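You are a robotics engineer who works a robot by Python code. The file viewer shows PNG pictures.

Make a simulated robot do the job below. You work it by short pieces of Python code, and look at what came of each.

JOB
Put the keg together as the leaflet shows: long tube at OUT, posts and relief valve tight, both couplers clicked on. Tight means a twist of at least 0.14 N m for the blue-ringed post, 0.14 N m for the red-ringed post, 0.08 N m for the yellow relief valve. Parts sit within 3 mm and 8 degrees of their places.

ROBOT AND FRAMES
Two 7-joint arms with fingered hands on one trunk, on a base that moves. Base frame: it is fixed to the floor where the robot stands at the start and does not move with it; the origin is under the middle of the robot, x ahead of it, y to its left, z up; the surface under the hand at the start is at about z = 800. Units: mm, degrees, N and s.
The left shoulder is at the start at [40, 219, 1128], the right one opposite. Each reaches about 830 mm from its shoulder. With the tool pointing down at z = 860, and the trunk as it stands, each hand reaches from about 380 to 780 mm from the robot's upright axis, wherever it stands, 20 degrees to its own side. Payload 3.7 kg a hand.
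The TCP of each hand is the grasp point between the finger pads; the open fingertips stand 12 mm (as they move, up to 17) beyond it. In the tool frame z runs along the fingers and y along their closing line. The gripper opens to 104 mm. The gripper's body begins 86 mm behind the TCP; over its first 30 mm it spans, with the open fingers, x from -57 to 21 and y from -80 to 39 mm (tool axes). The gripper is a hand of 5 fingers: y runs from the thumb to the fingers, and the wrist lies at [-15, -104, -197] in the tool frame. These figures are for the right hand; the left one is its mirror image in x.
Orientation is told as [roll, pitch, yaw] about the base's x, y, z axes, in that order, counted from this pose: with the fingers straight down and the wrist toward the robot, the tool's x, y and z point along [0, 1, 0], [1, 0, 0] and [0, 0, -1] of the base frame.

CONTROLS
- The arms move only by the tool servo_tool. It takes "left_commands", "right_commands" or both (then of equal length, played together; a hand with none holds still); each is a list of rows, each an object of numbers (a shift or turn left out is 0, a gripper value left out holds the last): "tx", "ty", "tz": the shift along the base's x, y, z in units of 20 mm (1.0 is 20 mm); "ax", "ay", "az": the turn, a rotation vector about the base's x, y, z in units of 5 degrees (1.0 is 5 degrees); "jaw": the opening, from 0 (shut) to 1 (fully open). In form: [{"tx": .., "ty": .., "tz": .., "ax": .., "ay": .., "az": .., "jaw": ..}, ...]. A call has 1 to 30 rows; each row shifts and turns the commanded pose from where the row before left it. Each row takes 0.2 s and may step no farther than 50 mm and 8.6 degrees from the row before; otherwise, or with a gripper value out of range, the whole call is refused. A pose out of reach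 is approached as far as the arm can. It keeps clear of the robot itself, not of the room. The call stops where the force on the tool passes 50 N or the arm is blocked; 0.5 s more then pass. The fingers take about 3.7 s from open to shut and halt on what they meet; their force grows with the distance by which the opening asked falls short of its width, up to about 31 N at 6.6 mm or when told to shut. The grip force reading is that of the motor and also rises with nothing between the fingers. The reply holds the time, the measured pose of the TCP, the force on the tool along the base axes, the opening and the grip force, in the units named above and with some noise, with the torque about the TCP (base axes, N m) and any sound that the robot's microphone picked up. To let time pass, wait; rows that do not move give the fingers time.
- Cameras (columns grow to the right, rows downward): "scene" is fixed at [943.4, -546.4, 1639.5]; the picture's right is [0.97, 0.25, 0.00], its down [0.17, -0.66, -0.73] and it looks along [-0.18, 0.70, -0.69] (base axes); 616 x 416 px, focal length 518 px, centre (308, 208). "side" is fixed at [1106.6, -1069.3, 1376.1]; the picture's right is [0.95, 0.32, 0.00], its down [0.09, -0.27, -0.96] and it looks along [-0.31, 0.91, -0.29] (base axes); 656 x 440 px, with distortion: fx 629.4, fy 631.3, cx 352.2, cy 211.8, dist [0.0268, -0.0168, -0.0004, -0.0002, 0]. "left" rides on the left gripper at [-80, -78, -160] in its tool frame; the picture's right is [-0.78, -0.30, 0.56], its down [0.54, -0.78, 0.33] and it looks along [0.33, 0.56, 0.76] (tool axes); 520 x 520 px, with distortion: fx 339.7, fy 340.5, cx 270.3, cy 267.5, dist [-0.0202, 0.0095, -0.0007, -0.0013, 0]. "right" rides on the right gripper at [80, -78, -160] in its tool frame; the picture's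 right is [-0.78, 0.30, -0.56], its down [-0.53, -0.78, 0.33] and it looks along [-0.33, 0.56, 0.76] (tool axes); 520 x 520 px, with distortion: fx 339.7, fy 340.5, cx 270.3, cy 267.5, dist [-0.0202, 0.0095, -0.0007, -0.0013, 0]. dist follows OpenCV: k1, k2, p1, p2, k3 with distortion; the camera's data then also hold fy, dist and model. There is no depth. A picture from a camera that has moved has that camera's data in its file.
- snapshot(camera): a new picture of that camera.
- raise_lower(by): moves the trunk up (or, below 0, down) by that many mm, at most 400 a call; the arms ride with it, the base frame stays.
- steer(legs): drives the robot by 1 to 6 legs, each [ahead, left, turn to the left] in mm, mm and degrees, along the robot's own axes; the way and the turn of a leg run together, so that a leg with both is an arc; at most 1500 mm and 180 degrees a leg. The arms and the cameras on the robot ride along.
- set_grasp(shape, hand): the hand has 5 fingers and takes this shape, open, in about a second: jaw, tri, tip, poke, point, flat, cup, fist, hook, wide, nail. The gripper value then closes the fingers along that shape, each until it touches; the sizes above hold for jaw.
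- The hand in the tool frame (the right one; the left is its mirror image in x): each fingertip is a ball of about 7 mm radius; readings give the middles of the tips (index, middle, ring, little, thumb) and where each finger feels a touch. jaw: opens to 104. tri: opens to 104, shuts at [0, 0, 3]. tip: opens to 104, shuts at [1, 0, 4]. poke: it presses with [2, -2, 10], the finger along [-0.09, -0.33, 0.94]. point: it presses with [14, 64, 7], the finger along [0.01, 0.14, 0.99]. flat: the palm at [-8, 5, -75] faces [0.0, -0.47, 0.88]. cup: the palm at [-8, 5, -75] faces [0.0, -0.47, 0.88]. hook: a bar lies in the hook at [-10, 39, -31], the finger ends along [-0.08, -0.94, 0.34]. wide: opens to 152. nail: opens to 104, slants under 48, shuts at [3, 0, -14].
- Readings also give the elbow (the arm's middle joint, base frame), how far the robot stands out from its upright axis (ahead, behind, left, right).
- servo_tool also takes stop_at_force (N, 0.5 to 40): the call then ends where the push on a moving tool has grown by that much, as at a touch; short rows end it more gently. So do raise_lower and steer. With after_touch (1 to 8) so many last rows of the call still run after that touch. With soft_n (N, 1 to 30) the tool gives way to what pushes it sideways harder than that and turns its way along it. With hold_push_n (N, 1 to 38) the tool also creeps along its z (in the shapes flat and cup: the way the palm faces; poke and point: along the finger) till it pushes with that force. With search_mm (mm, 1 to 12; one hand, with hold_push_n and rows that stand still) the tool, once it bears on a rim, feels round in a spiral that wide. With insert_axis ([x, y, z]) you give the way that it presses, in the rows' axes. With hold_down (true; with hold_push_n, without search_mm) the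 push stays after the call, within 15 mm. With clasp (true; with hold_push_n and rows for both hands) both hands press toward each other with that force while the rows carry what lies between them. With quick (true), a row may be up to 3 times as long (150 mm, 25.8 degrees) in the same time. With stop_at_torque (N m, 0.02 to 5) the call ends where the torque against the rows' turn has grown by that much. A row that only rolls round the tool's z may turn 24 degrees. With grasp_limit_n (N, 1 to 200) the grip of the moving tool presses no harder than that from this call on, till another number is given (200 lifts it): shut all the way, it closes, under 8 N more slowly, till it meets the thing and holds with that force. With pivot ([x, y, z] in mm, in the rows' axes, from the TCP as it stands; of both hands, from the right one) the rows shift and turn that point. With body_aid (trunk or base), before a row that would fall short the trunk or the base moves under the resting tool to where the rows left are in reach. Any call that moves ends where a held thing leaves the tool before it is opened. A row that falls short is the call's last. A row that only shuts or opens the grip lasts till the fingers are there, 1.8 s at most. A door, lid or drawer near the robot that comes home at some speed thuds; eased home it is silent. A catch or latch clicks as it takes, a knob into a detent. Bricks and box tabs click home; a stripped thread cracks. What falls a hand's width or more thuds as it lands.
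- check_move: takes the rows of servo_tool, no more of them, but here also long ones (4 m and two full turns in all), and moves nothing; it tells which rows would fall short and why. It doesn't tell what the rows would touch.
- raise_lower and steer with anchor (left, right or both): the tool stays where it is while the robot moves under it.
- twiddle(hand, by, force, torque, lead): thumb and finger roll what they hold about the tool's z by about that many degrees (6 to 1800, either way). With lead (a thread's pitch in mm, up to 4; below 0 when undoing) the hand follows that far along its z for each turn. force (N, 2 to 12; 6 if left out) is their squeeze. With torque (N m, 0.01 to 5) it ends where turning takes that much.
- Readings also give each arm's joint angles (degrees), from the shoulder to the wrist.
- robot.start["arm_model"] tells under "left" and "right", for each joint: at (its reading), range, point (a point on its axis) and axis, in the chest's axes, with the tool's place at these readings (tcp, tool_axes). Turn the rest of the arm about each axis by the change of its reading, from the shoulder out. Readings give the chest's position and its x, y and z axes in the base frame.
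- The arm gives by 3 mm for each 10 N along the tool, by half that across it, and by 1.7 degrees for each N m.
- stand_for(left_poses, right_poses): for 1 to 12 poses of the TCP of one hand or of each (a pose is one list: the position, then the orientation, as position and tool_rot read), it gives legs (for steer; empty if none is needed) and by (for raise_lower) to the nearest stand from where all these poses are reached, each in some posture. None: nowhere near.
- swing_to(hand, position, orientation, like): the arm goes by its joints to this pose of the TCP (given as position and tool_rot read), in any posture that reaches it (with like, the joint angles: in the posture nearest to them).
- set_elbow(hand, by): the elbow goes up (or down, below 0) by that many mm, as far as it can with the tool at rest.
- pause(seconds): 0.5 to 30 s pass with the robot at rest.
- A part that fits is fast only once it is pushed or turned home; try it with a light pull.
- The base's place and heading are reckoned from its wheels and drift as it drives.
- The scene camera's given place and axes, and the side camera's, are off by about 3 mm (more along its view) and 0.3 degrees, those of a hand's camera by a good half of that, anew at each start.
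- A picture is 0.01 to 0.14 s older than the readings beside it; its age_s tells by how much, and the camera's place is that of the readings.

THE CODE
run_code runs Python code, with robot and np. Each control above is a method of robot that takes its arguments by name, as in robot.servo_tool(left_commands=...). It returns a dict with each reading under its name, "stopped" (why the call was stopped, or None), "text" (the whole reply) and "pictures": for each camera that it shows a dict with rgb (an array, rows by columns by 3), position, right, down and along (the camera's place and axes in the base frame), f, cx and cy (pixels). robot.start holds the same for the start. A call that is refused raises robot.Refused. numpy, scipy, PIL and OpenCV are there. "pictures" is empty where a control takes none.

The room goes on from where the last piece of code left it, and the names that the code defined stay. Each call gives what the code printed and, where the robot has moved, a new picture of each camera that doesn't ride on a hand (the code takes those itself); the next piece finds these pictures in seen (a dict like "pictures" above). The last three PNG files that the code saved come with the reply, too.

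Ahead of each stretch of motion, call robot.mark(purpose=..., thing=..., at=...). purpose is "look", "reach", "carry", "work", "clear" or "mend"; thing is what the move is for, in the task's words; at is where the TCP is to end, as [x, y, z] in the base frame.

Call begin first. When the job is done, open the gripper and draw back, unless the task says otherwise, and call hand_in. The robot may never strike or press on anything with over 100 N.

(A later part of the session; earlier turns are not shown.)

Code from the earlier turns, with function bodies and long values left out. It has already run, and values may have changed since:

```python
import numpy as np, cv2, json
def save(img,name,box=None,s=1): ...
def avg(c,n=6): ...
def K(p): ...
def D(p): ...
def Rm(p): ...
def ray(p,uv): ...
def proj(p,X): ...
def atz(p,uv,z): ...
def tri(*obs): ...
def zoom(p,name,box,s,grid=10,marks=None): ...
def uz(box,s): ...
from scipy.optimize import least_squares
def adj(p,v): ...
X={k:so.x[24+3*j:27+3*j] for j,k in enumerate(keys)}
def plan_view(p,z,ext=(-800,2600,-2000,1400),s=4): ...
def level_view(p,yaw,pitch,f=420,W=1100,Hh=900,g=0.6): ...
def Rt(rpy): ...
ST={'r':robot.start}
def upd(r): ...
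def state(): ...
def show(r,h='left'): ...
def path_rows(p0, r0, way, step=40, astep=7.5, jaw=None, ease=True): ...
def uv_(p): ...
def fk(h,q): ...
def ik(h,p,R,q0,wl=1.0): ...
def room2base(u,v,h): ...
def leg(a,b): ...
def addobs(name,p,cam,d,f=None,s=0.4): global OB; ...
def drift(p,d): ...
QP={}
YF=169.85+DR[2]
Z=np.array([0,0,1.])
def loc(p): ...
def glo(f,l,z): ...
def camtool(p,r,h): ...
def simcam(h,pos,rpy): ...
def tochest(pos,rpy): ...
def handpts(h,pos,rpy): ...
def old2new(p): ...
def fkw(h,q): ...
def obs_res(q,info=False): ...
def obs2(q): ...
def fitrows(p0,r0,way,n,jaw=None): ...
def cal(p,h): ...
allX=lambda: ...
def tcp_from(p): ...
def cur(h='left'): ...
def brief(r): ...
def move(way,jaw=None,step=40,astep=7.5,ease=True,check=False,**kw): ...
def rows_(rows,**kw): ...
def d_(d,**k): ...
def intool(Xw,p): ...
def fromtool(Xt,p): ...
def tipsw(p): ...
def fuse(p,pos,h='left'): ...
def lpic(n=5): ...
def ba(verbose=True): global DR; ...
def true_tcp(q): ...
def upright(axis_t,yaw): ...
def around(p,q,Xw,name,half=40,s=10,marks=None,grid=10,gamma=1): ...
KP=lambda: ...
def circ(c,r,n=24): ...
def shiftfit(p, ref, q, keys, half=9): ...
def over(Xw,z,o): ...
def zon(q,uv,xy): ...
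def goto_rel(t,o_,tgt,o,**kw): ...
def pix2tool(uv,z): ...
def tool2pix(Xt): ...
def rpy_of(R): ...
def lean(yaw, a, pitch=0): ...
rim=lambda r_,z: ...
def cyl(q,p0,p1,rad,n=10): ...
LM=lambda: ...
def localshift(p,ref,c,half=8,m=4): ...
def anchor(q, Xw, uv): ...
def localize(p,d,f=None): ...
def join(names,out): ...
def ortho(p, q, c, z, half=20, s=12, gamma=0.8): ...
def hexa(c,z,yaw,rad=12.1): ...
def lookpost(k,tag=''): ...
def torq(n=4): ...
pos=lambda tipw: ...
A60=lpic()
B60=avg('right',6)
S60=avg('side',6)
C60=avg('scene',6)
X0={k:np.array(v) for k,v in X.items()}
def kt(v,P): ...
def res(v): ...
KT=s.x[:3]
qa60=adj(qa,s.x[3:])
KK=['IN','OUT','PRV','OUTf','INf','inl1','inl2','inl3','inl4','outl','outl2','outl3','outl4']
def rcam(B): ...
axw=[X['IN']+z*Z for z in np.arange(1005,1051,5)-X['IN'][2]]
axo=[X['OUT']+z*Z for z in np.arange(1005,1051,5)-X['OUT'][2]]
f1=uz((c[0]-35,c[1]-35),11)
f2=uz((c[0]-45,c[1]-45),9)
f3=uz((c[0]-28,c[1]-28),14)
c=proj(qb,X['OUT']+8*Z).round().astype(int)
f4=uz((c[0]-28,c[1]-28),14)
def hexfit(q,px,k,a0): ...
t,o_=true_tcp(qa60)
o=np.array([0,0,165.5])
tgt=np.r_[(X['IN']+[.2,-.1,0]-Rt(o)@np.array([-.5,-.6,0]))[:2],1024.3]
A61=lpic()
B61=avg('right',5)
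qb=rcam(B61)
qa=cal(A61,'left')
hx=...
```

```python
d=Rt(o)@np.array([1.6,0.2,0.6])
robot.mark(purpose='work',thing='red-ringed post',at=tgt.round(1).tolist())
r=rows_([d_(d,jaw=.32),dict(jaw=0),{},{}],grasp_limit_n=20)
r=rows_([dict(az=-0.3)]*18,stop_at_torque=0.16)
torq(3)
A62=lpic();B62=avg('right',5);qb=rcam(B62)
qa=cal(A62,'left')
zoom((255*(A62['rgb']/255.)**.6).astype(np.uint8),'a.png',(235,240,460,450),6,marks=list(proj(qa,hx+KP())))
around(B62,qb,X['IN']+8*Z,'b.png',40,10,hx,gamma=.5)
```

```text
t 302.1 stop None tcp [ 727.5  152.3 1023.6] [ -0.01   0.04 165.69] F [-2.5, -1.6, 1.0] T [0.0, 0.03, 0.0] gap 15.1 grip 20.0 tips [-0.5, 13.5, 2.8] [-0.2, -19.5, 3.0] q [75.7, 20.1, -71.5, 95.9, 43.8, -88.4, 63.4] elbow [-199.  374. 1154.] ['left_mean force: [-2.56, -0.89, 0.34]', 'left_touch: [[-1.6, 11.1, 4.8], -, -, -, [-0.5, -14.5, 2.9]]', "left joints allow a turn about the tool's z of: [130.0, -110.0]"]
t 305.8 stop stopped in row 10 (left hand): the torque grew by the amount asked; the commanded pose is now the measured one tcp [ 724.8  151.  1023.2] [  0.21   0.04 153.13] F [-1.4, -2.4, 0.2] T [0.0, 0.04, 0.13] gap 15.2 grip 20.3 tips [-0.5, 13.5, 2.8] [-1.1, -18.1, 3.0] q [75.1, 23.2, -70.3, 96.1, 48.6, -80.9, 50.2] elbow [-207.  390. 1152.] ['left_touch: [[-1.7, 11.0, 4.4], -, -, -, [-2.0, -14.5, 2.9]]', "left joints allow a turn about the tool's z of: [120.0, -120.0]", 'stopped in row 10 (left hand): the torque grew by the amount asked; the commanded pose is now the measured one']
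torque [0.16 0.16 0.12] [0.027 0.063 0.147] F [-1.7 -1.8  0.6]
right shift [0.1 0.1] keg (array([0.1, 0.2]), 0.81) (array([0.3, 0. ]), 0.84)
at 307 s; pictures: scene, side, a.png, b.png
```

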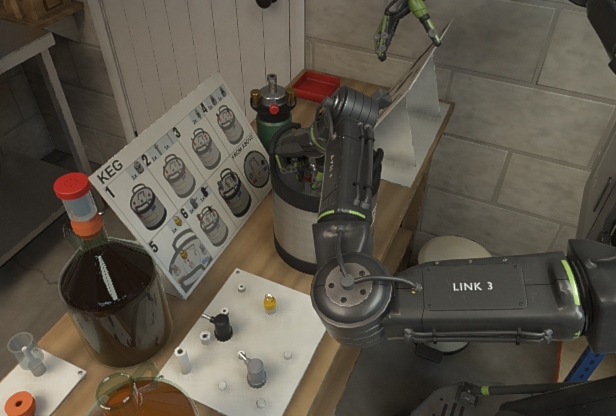

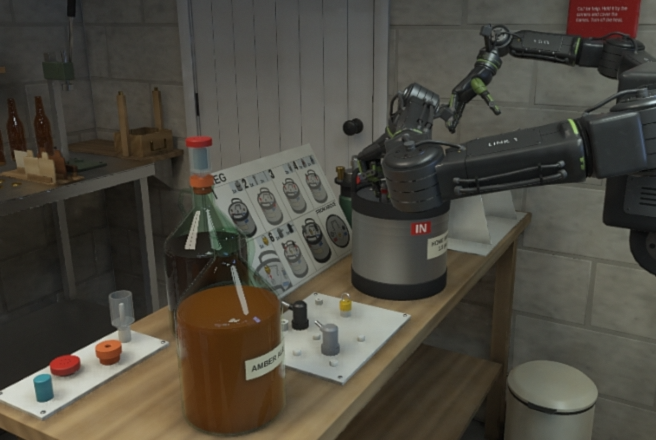

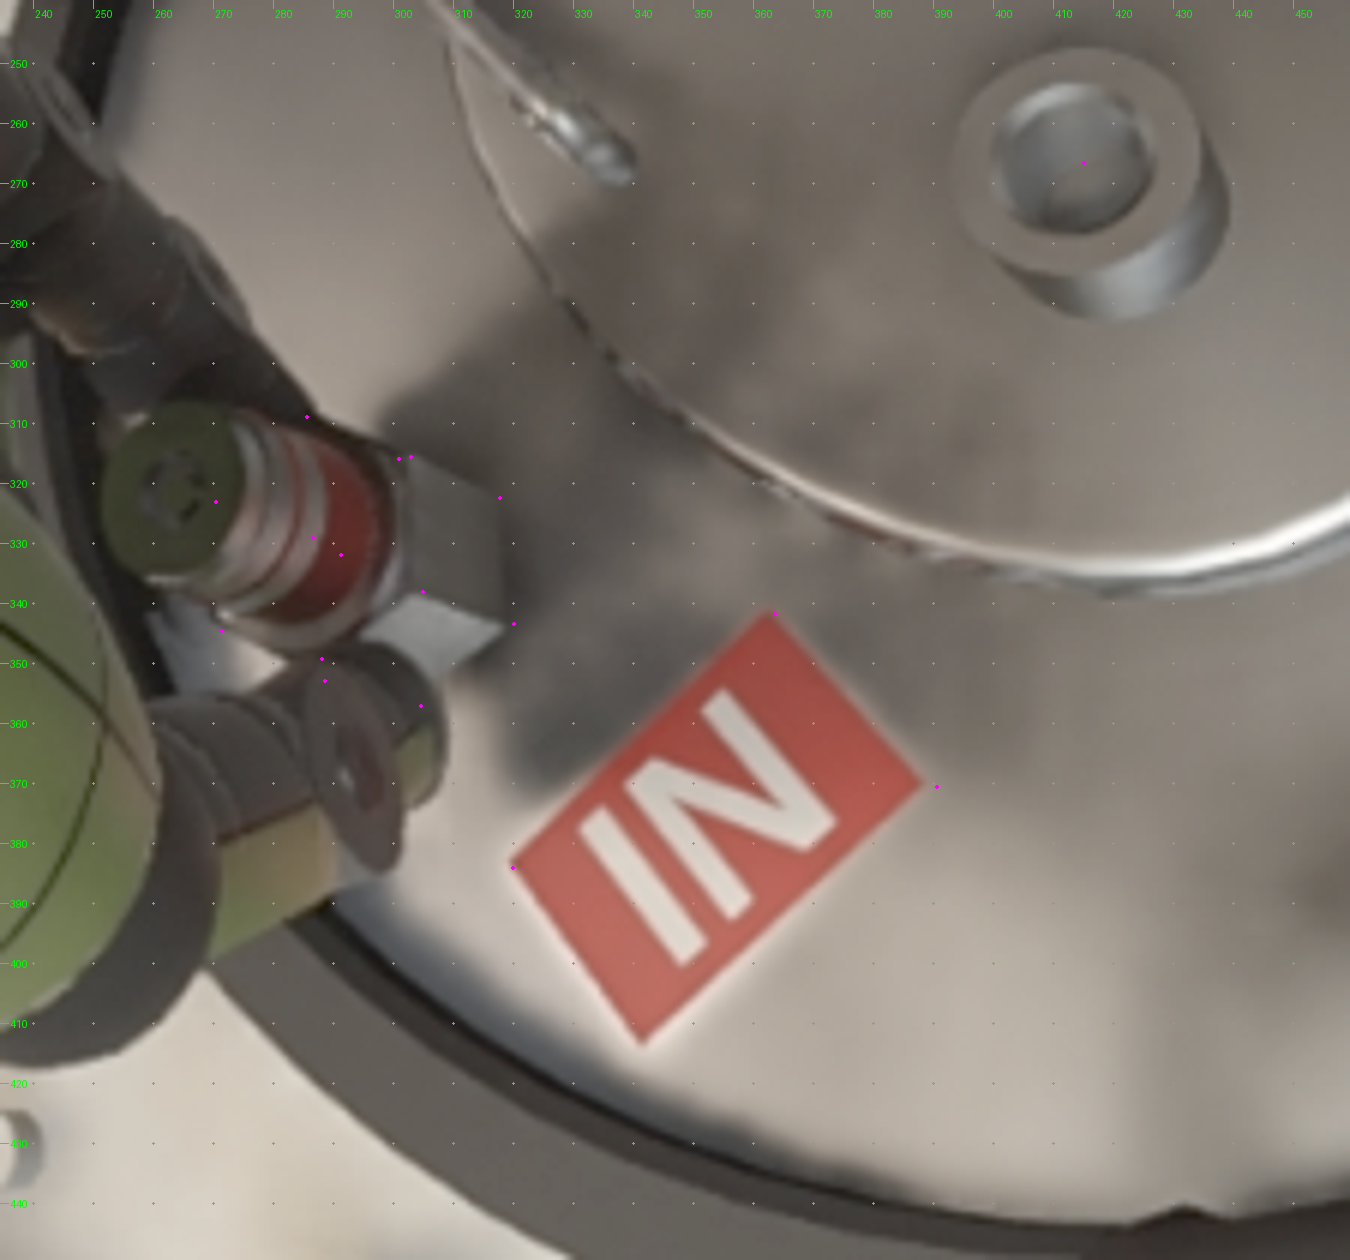

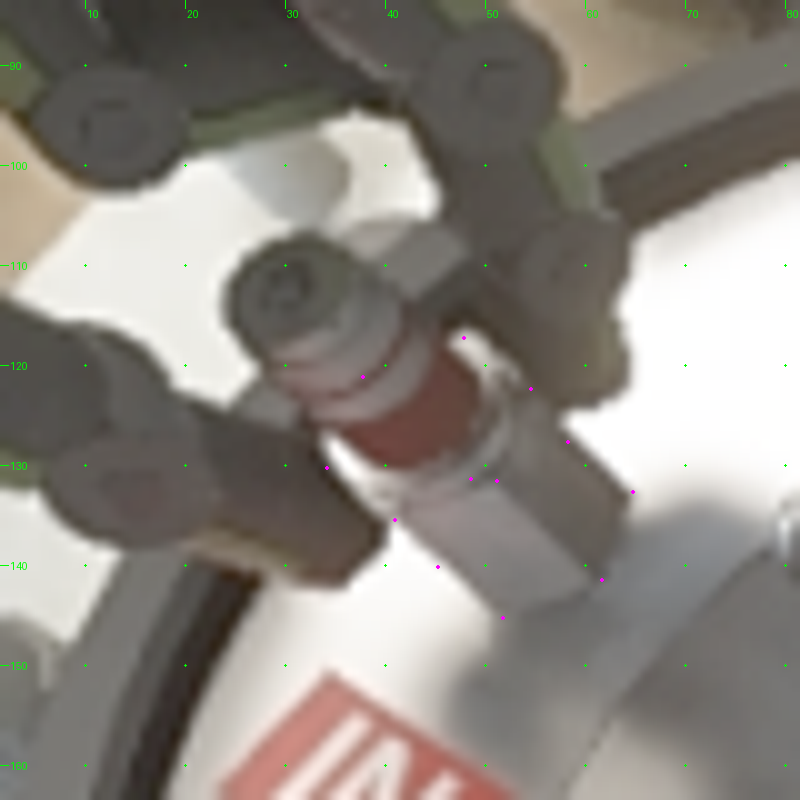

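```python
pv=(X['IN']-cur()[0]);pv[2]=0
r=rows_([dict(az=-0.25)]*7,stop_at_torque=0.08,pivot=(pv*.6).tolist())
torq(3)
A63=lpic();B63=avg('right',5);qb=rcam(B63)
qa=cal(A63,'left')
zoom((255*(A63['rgb']/255.)**.6).astype(np.uint8),'t1.png',(235,220,460,430),4,marks=list(proj(qa,hx+KP())))
around(B63,qb,X['IN']+8*Z,'t2.png',40,10,hx,gamma=.5);join(['t1.png','t2.png'],'a.png')
```

```text
t 309.5 stop None tcp [ 725.5  151.3 1023.6] [  0.17  -0.2  144.47] F [-4.0, -1.6, -0.3] T [-0.01, 0.05, 0.26] gap 15.1 grip 19.9 tips [-0.5, 13.5, 2.8] [0.4, -18.0, 2.1] q [74.7, 24.8, -69.4, 95.5, 52.9, -76.2, 40.4] elbow [-208.  400. 1155.] ['left_touch: [[-2.0, 10.7, 3.7], -, -, -, [0.1, -12.9, 1.9]]', "left joints allow a turn about the tool's z of: [110.0, -130.0]"]
torque [0.18 0.21 0.24] [0.003 0.08  0.21 ] F [-4.1 -0.6  0.1]
right shift [0.   0.05] keg (array([-0.2,  0.3]), 0.81) (array([0.4, 0.2]), 0.78)
at 311 s; pictures: scene, side, a.png
```

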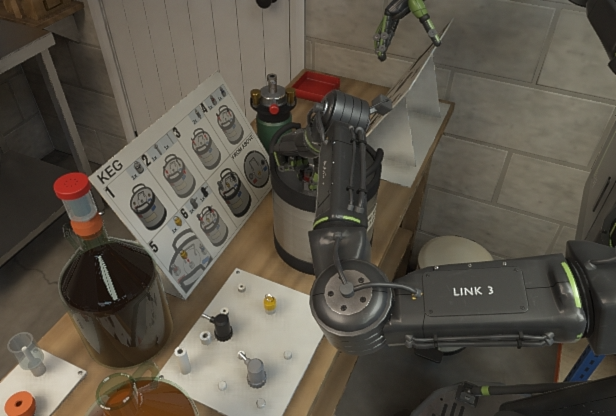

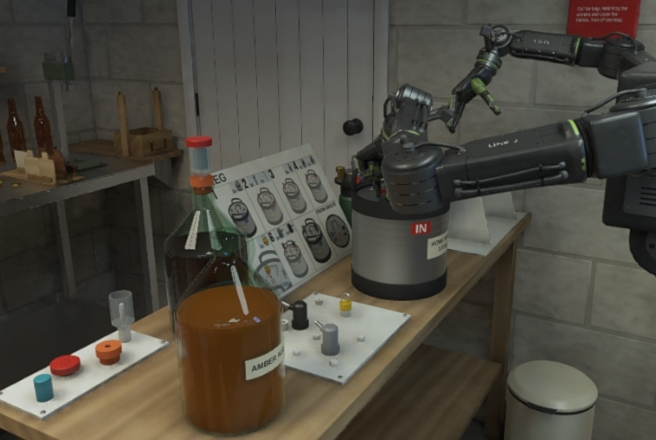

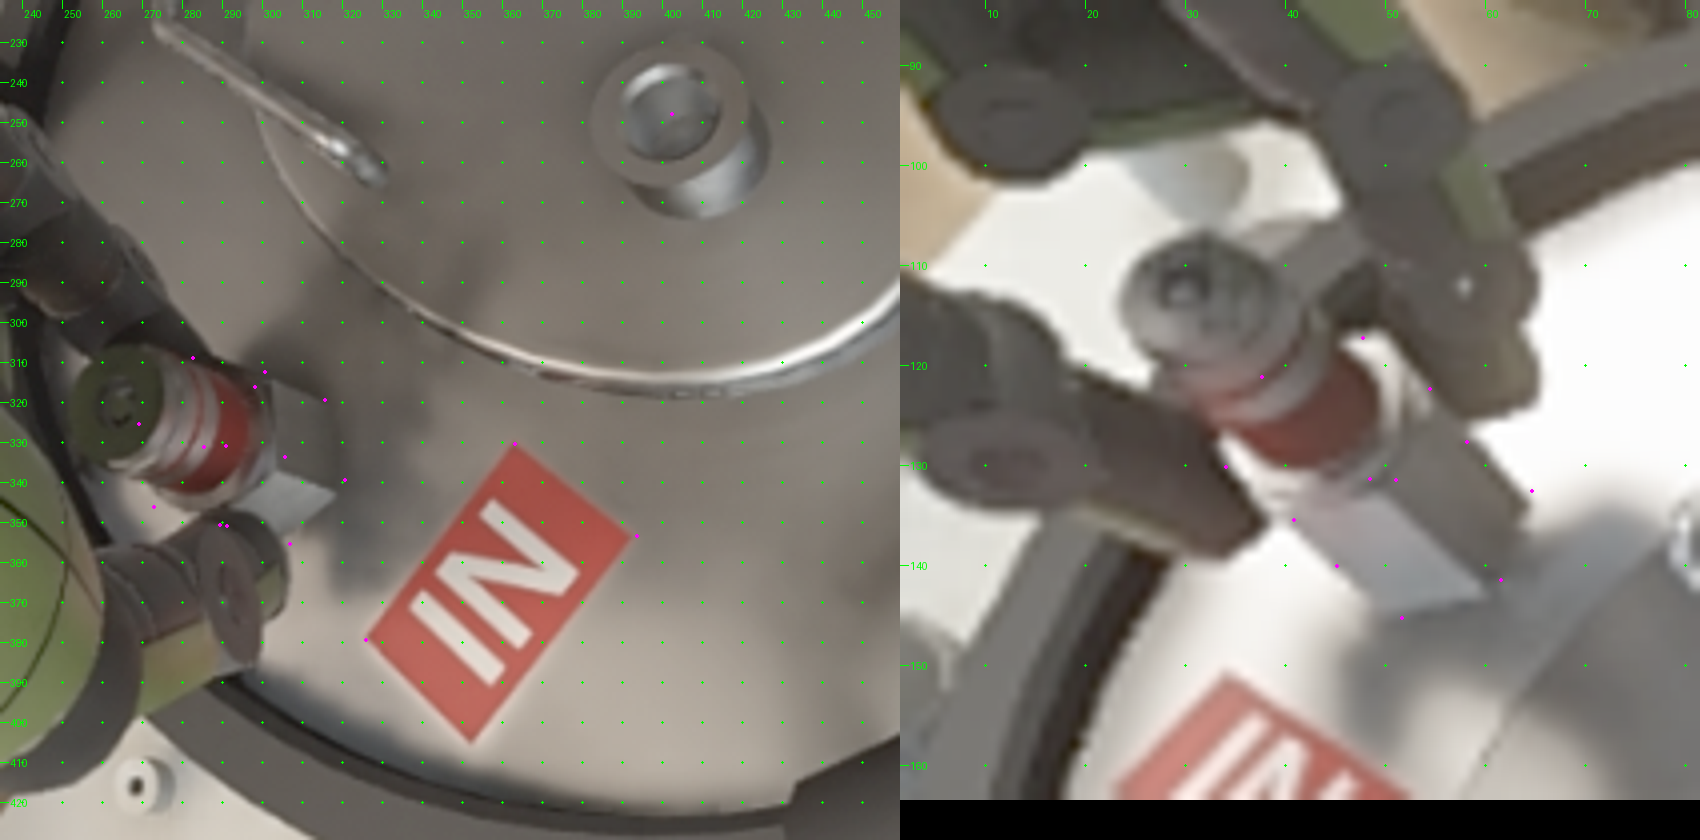

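```python
torq(4)
f=uz((235,260),6);g=uz((235,240),6)
print(tri((cal(A61,'left'),f(136,391)),(qb,(30.2,112.4))))
print(tri((qa60,f2(1146-770,137)),(QP['B60'],f4(1050-784,272))))
print(zon(qb,(30.2,112.4),X['IN']),zon(cal(A61,'left'),f(136,391),X['IN']))
```

```text
torque [0.24 0.23 0.21 0.22] [0.015 0.048 0.225] F [-4.  -0.3 -0.1]
(array([ 729.2,  154.5, 1045.4]), [[-0.7, -0.5], [0.1, 0.4]])
(array([ 755.8,  291.2, 1045.2]), [[0.2, 0.1], [0.0, -0.1]])
(np.float64(1045.6), array([-0.4,  0.1])) (np.float64(1044.5), array([-0.1,  0.2]))
at 313 s; pictures: scene, side
```

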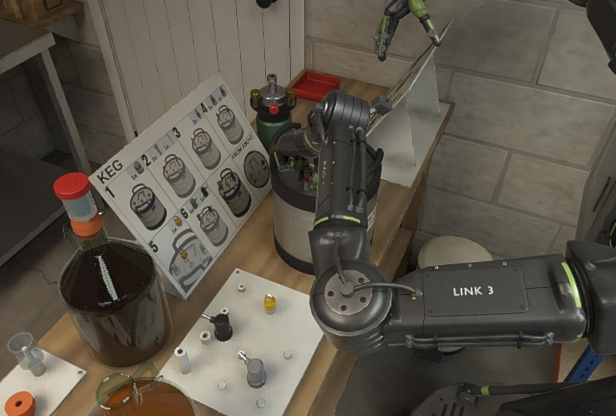

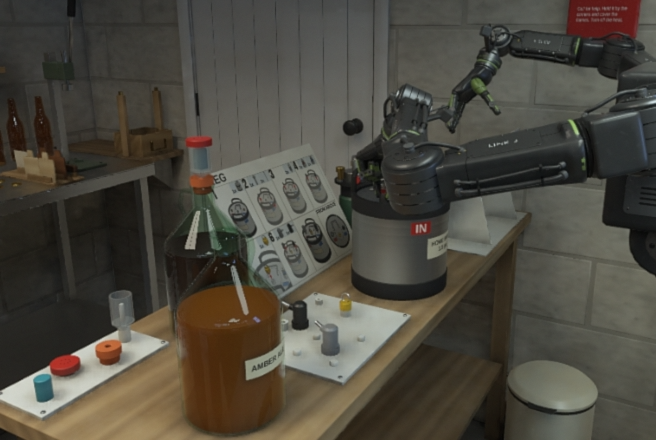

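```python
p,o_=cur()
robot.mark(purpose='clear',thing='red-ringed post',at=[728,152,1075])
r=rows_([dict(jaw=.40)])
o=np.array([0,0,YF-25])
hov=np.r_[X['yel'][:2],884]
robot.mark(purpose='reach',thing='yellow relief valve',at=np.r_[X['yel'][:2],833].round(1).tolist())
p,o_=cur()
r=move([(np.r_[p[:2]+[1,0],1066],o),(glo(8,170,1068),o),(np.r_[X['yel'][:2],990],o),(hov,o)],jaw=.44,check=True)
A64=lpic()
save(A64,'a.png',s=2)
around(A64,cal(A64,'left'),X['yel'],'b.png',40,12,[X['yel']+k*Z for k in range(-30,25,5)],gamma=.8)
```

```text
t 314.6 stop None tcp [ 725.7  151.3 1023.2] [  0.2   -0.01 144.04] F [0.9, -1.0, -0.2] T [-0.02, 0.01, -0.02] gap 42.3 grip 0.1 tips [-0.1, 28.4, 4.1] [0.1, -29.0, 3.6] q [74.7, 24.8, -69.4, 95.3, 53.3, -76.0, 39.9] elbow [-208.  400. 1155.] ['left_mean force: [-0.68, 0.37, 0.2]', "left joints allow a turn about the tool's z of: [110.0, -130.0]"]
aim [698.3   2.8 884. ] 10 t 317.1 stop None tcp [699.2   2.6 885.9] [  0.18  -0.03 147.21] F [-0.5, 0.3, -0.1] T [-0.01, -0.01, -0.01] gap 45.3 grip 0.1 tips [-0.3, 30.9, 3.9] [-0.4, -31.6, 2.0] q [56.9, 44.6, -69.0, 95.3, 49.7, -55.3, 29.1] elbow [-287.  496. 1098.] ["left joints allow a turn about the tool's z of: [110.0, -160.0]"]
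at 317 s; pictures: scene, side, a.png, b.png
```

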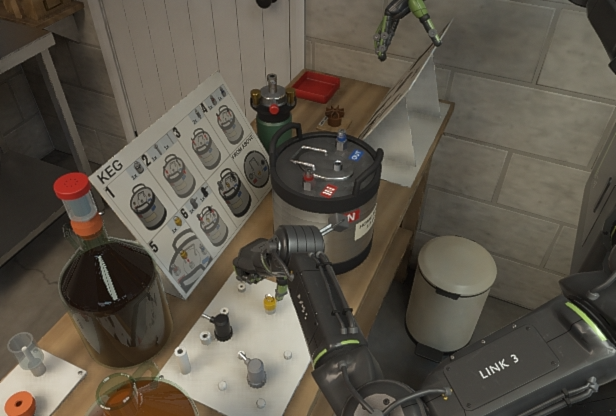

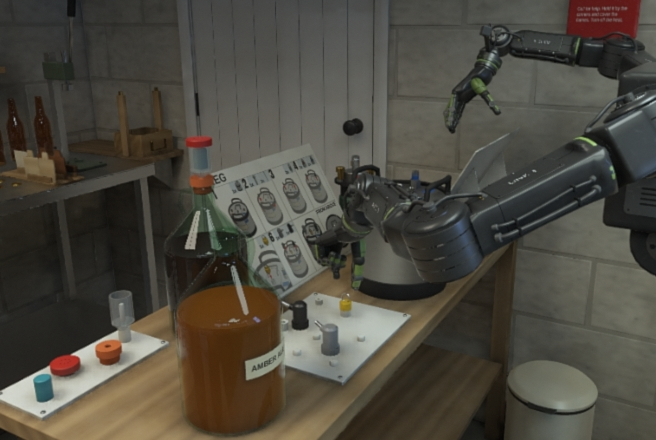

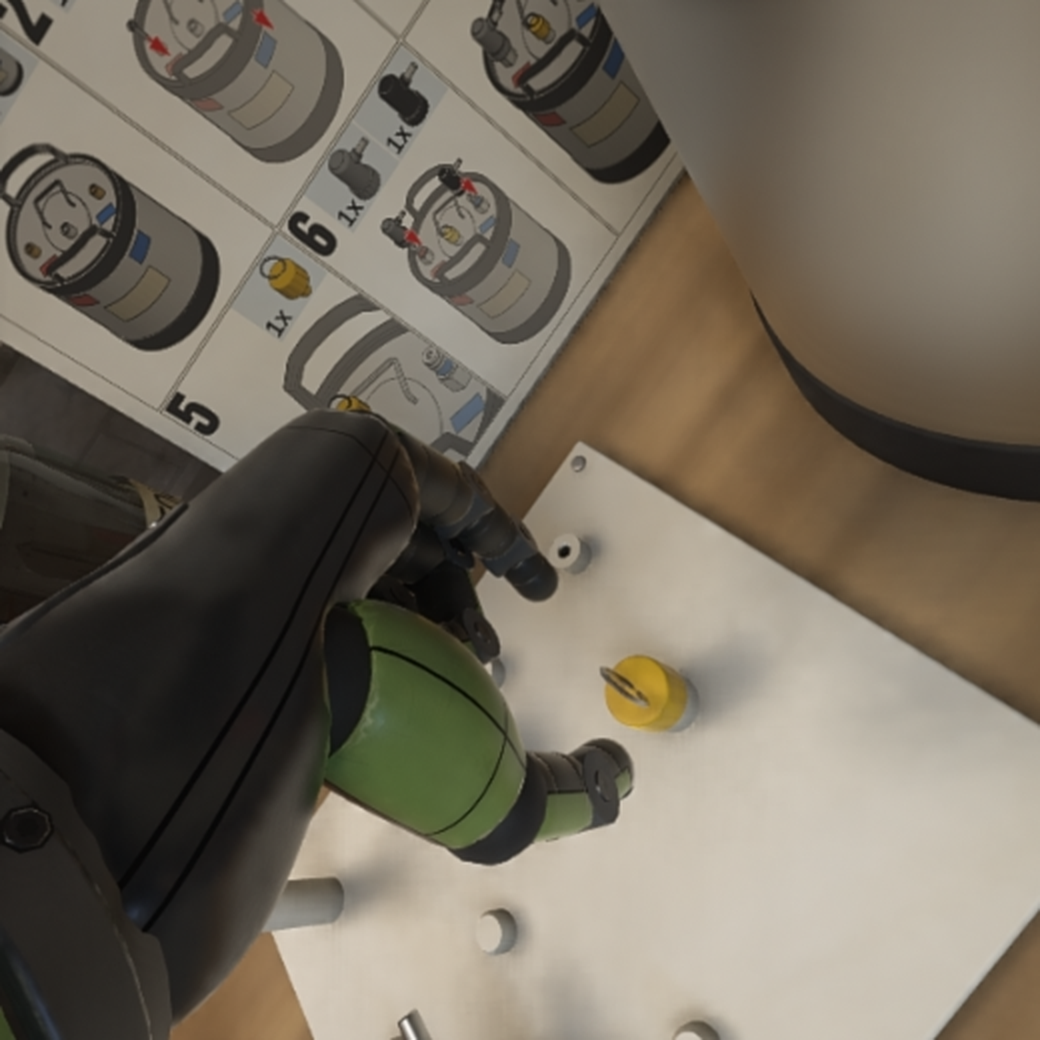

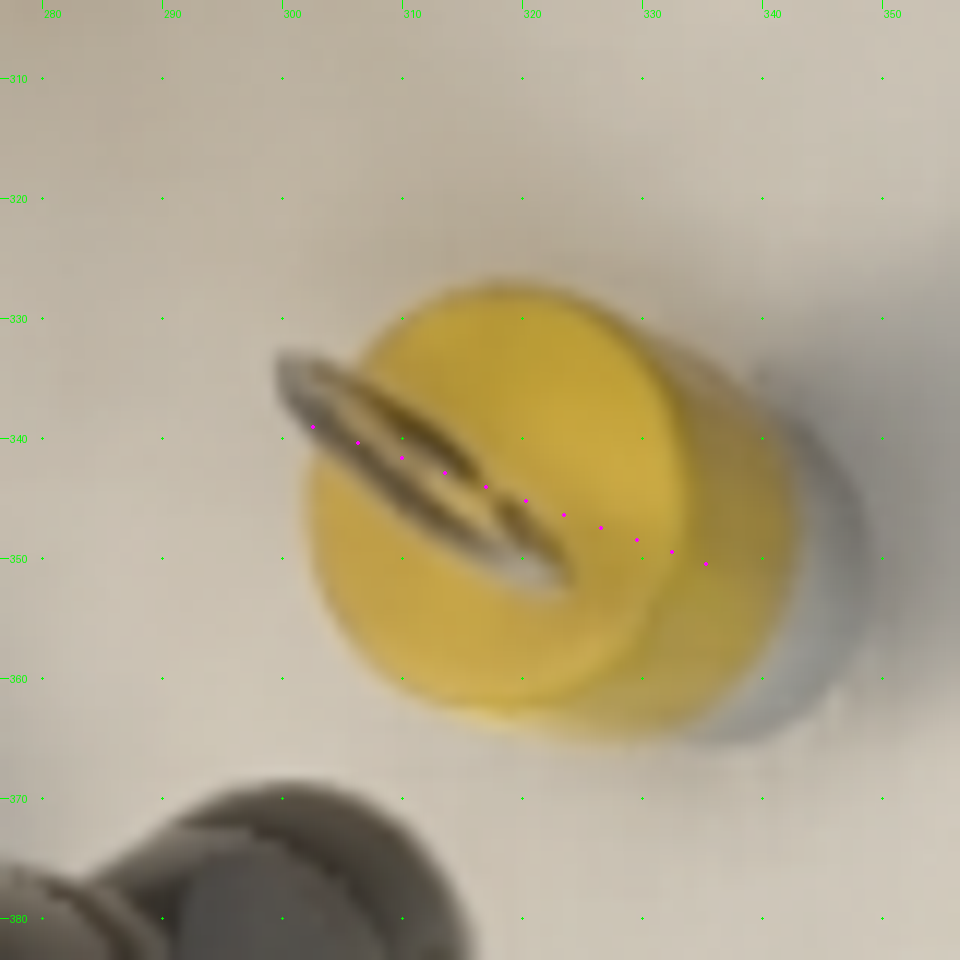

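```python
qa=cal(A64,'left')
ks=[k for k in ['s1','s2','s3','s4','c1','c2','c3','c4','k1','k2','k3','k4','leaf','holder'] if k in X and np.all((proj(qa,X[k])>8)&(proj(qa,X[k])<512))]
print({k:proj(qa,X[k]).round(1) for k in ks})
fs={}
for i,k in enumerate(ks): fs[k]=around(A64,qa,X[k],f't{i}.png',12,12,[X[k]])
join([f't{i}.png' for i in range(len(ks))],'a.png')
S64=avg('side',8);C64=avg('scene',8)
ax=[np.r_[X['yel'][:2],z] for z in range(805,861,5)]
around(S64,QP['side0'],X['yel'],'t1.png',20,18,ax);around(C64,QP['scene0'],X['yel'],'t2.png',20,18,ax);join(['t1.png','t2.png'],'b.png')
zoom(A64,'c.png',(110,0,340,190),6,grid=0)
```

```text
{'s1': array([287.8, 230.7]), 's4': array([133.9, 447.7]), 'c1': array([288.4, 219.1]), 'c4': array([127.2, 447.2]), 'k4': array([243.6, 465.5]), 'leaf': array([199.6, 288. ]), 'holder': array([103. , 454.9])}
at 317 s; pictures: b.png, c.png
```

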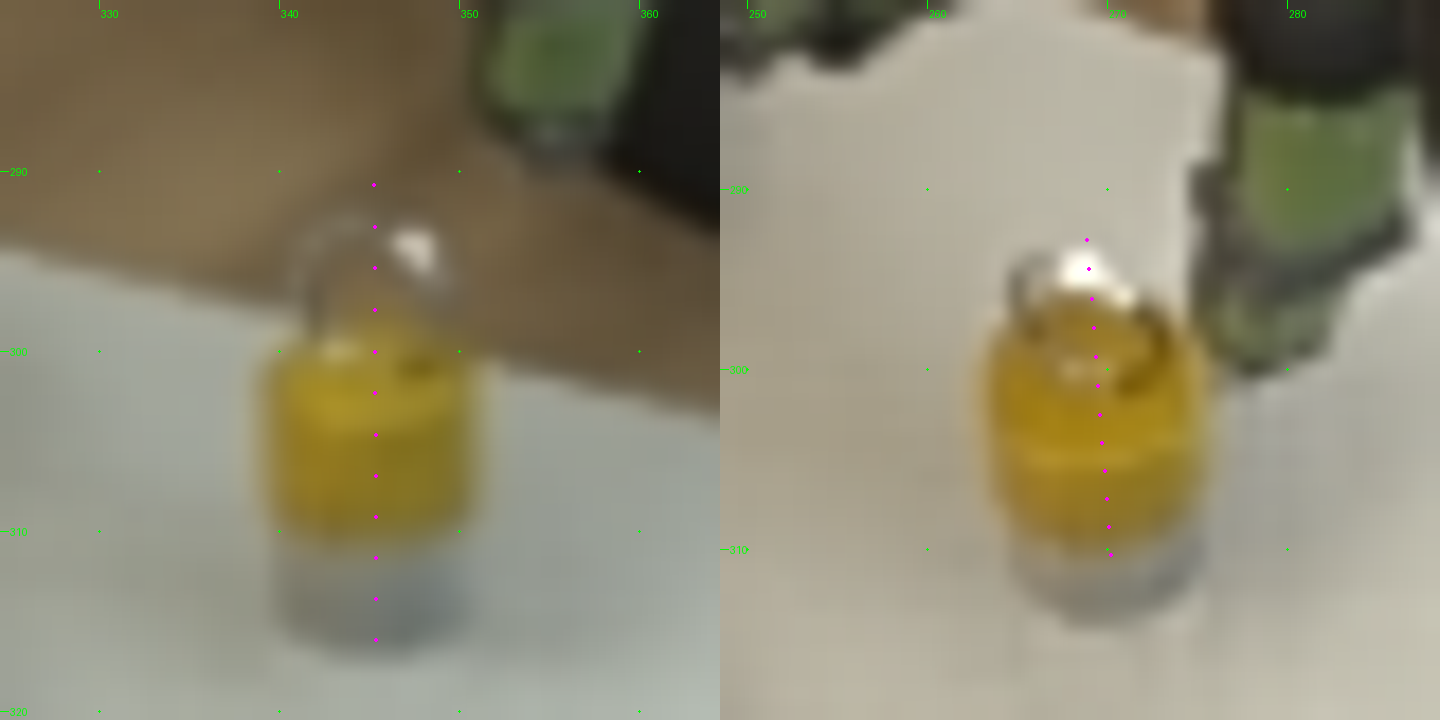

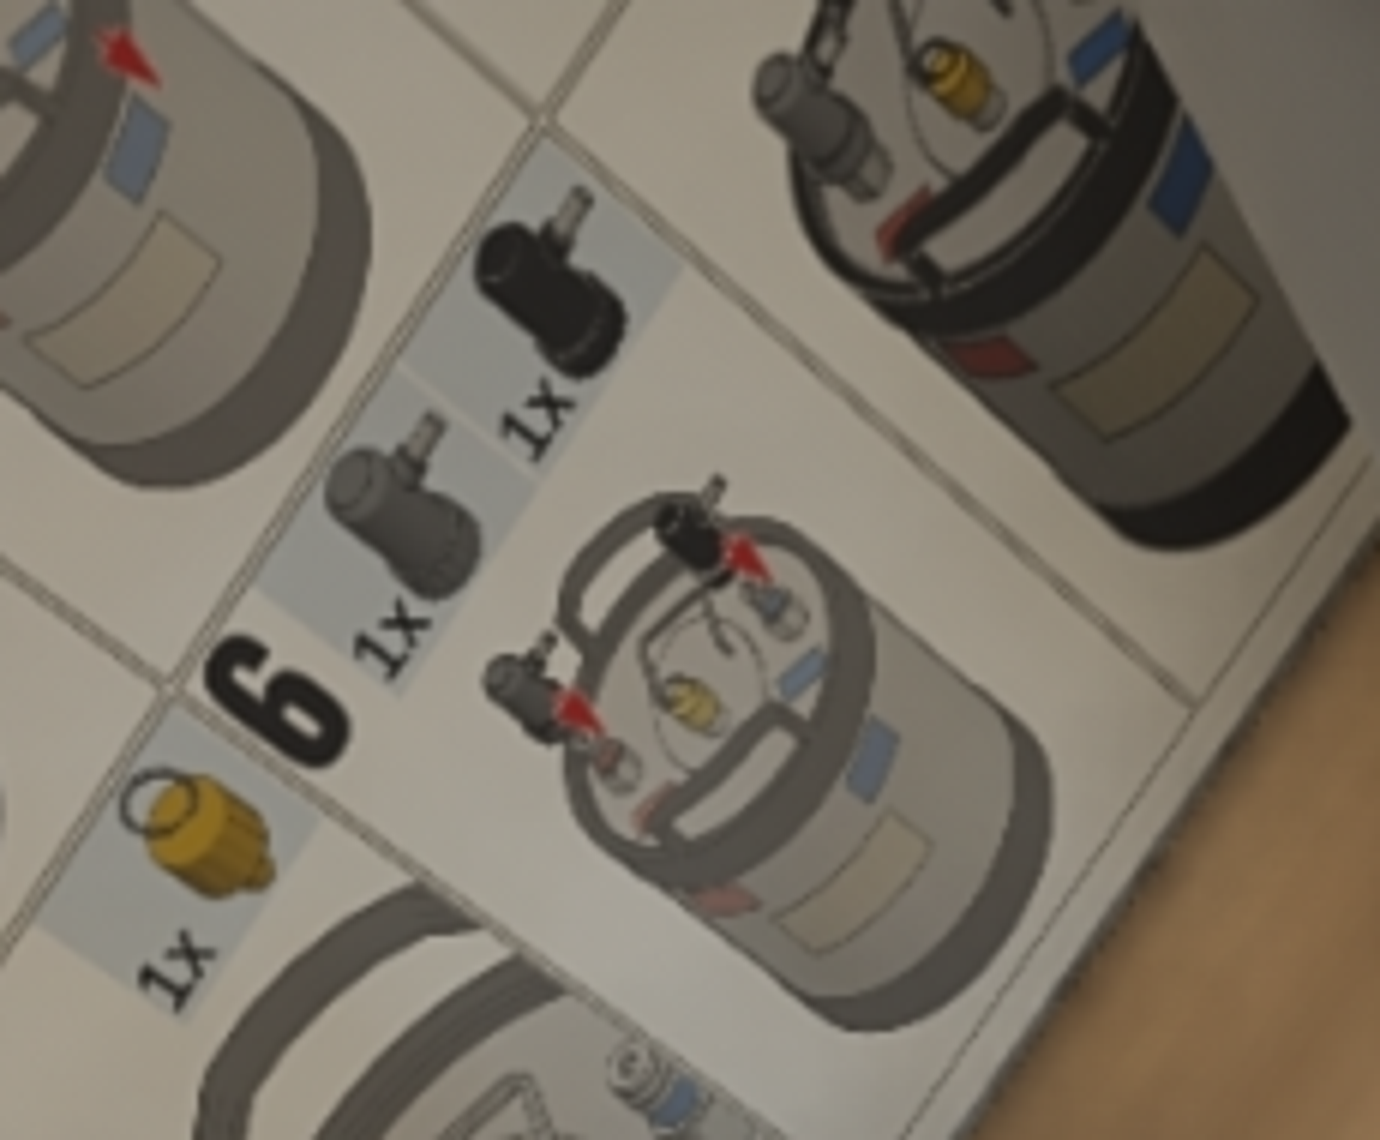

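```python
q=localize(A64,{'yel':(318,345),'s1':(289.2,231.3),'c1':(289.7,220.3)})
t,o_=true_tcp(q);print(t,o_)
tgt=np.r_[(X['yel']-Rt(o)@np.array([-.5,-1.5,0]))[:2],834.5]
r=goto_rel(t,o_,tgt,o,step=8,stop_at_force=3)
A65=lpic();qa=cal(A65,'left')
mk=circ(X['yel'],13)+[X['yel']]
zoom(A65,'a.png',(225,260,365,430),7,marks=list(proj(qa,mk))+list(tool2pix([[-.5,-1.5,z] for z in (-20,-10,-3.3,3,10)])))
print(intool(X['yel'],A65))
S65=avg('side',6);around(S65,QP['side0'],X['yel'],'b.png',30,14,ax)
```

```text
loc [-0.71 -0.54 -0.2  -0.03  0.05  0.02] res 0.4
[698.29247636   3.2841463  886.42190305] [  0.19634667  -0.08633493 147.22907374]
t 319.7 stop None tcp [697.1   2.7 833.9] [ -0.14   0.11 147.17] F [-0.1, 0.4, 0.2] T [-0.01, 0.03, 0.01] gap 45.3 grip 0.0 tips [-0.3, 30.9, 3.9] [-0.4, -31.6, 2.0] q [52.2, 42.2, -70.0, 89.3, 46.7, -49.0, 27.8] elbow [-293.  486. 1078.] ["left joints allow a turn about the tool's z of: [90.0, -150.0]"]
[-1.32142264 -0.4898241  -4.47258054]
at 320 s; pictures: scene, side, a.png, b.png
```

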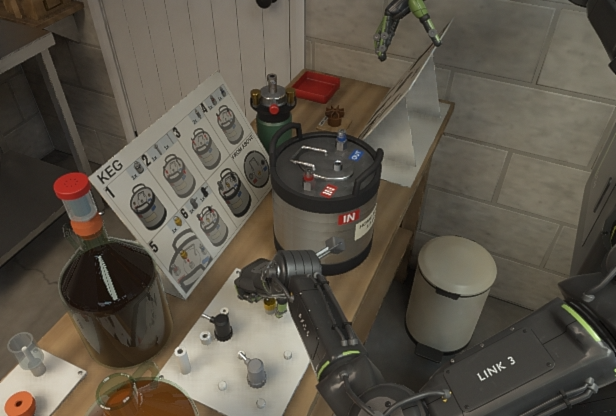

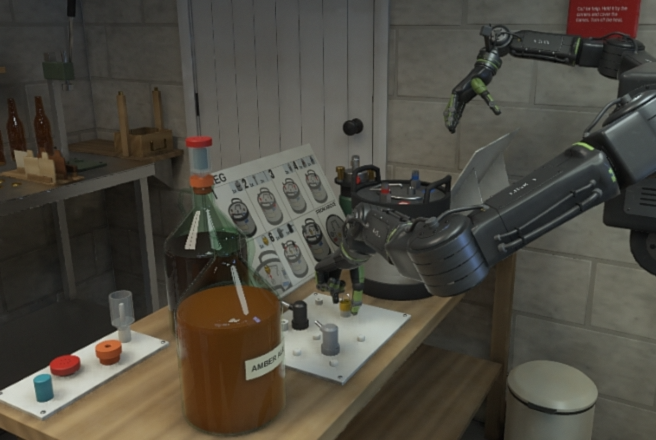

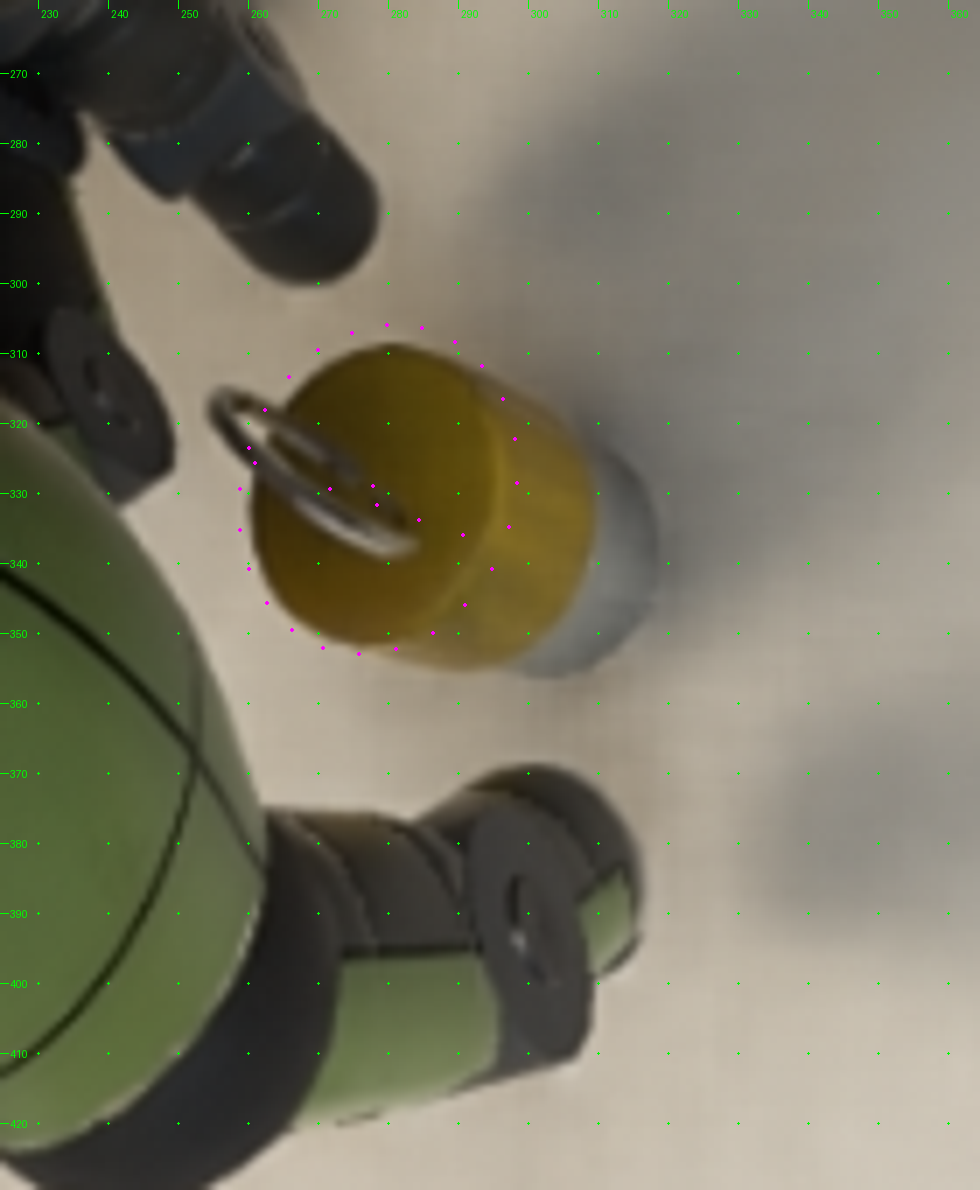

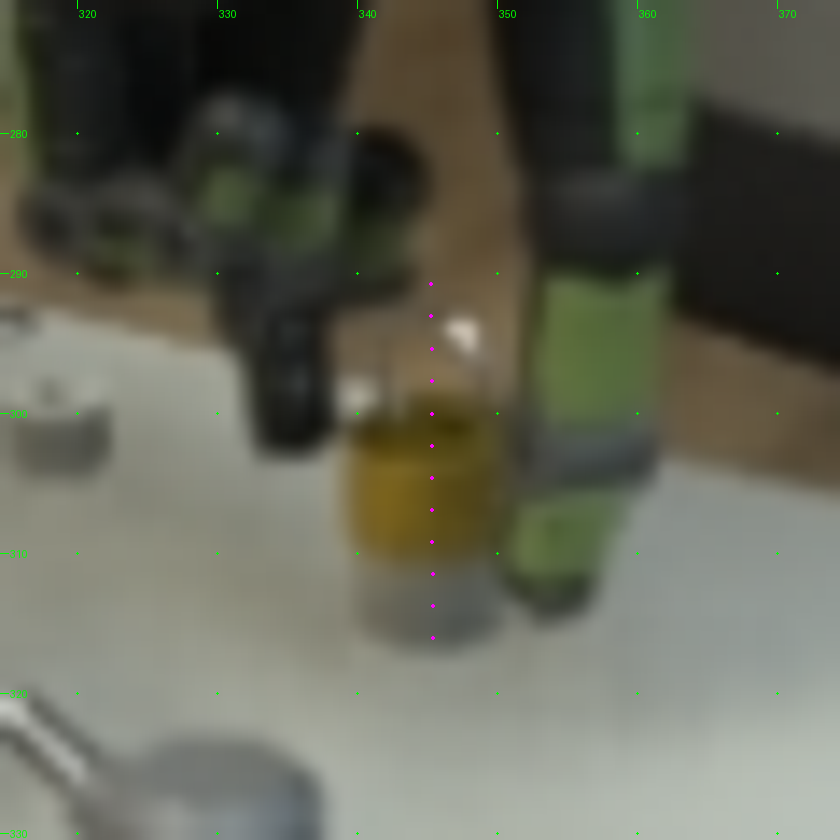

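```python
print(pix2tool((278,330.2),-3.8))
r=rows_([dict(jaw=.29),dict(jaw=0),{},{}],grasp_limit_n=8)
A66=lpic()
robot.mark(purpose='carry',thing='yellow relief valve',at=np.r_[X['PRV'][:2],1043].round(1).tolist())
assert 14<r['left_finger_gap']<27
r=rows_([dict(tz=.2),dict(tz=.3),dict(tz=.4),dict(tz=.5),dict(tz=.5)],stop_at_force=6)
A67=lpic();S67=avg('side',8);C67=avg('scene',8)
mk=list(tool2pix([[-.5,-1.5,z] for z in (-20,-10,-3.8,3,14,24)]))
zoom(A66,'t1.png',(235,280,345,400),7,marks=mk);zoom(A67,'t2.png',(235,280,345,400),7,marks=mk);join(['t1.png','t2.png'],'a.png')
axt=fromtool([[-.5,-1.5,z] for z in range(-25,36,5)],A67)
around(S67,QP['side0'],axt[6],'t1.png',22,16,axt);around(C67,QP['scene0'],axt[6],'t2.png',22,16,axt);join(['t1.png','t2.png'],'b.png')
```

```text
[-0.81941167 -0.86620668 -3.8       ]
t 322.2 stop None tcp [697.    2.7 834. ] [ -0.13   0.1  147.17] F [-0.2, 0.3, -0.4] T [-0.01, 0.04, 0.03] gap 21.4 grip 8.4 tips [-1.2, 14.5, 3.5] [-1.0, -18.6, 2.0] q [52.2, 42.2, -70.0, 89.3, 46.7, -49.0, 27.8] elbow [-293.  486. 1078.] ['left_mean force: [0.06, -0.04, 0.1]', 'left_touch: [[-1.4, 9.4, 4.4], -, -, -, [0.2, -14.6, 1.9]]', "left joints allow a turn about the tool's z of: [90.0, -150.0]"]
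t 324.2 stop None tcp [696.7   3.3 871.5] [ -0.21   0.09 147.2 ] F [-0.8, 0.2, -0.1] T [0.0, 0.01, -0.02] gap 21.3 grip 7.6 tips [-1.2, 14.5, 3.5] [-0.4, -18.9, 2.7] q [55.1, 43.7, -68.4, 93.4, 49.1, -53.8, 28.0] elbow [-289.  492. 1091.] ['left_touch: [[-0.7, 9.7, 3.4], -, -, -, [-0.9, -13.2, 2.2]]', "left joints allow a turn about the tool's z of: [100.0, -160.0]"]
at 324 s; pictures: scene, side, a.png, b.png
```

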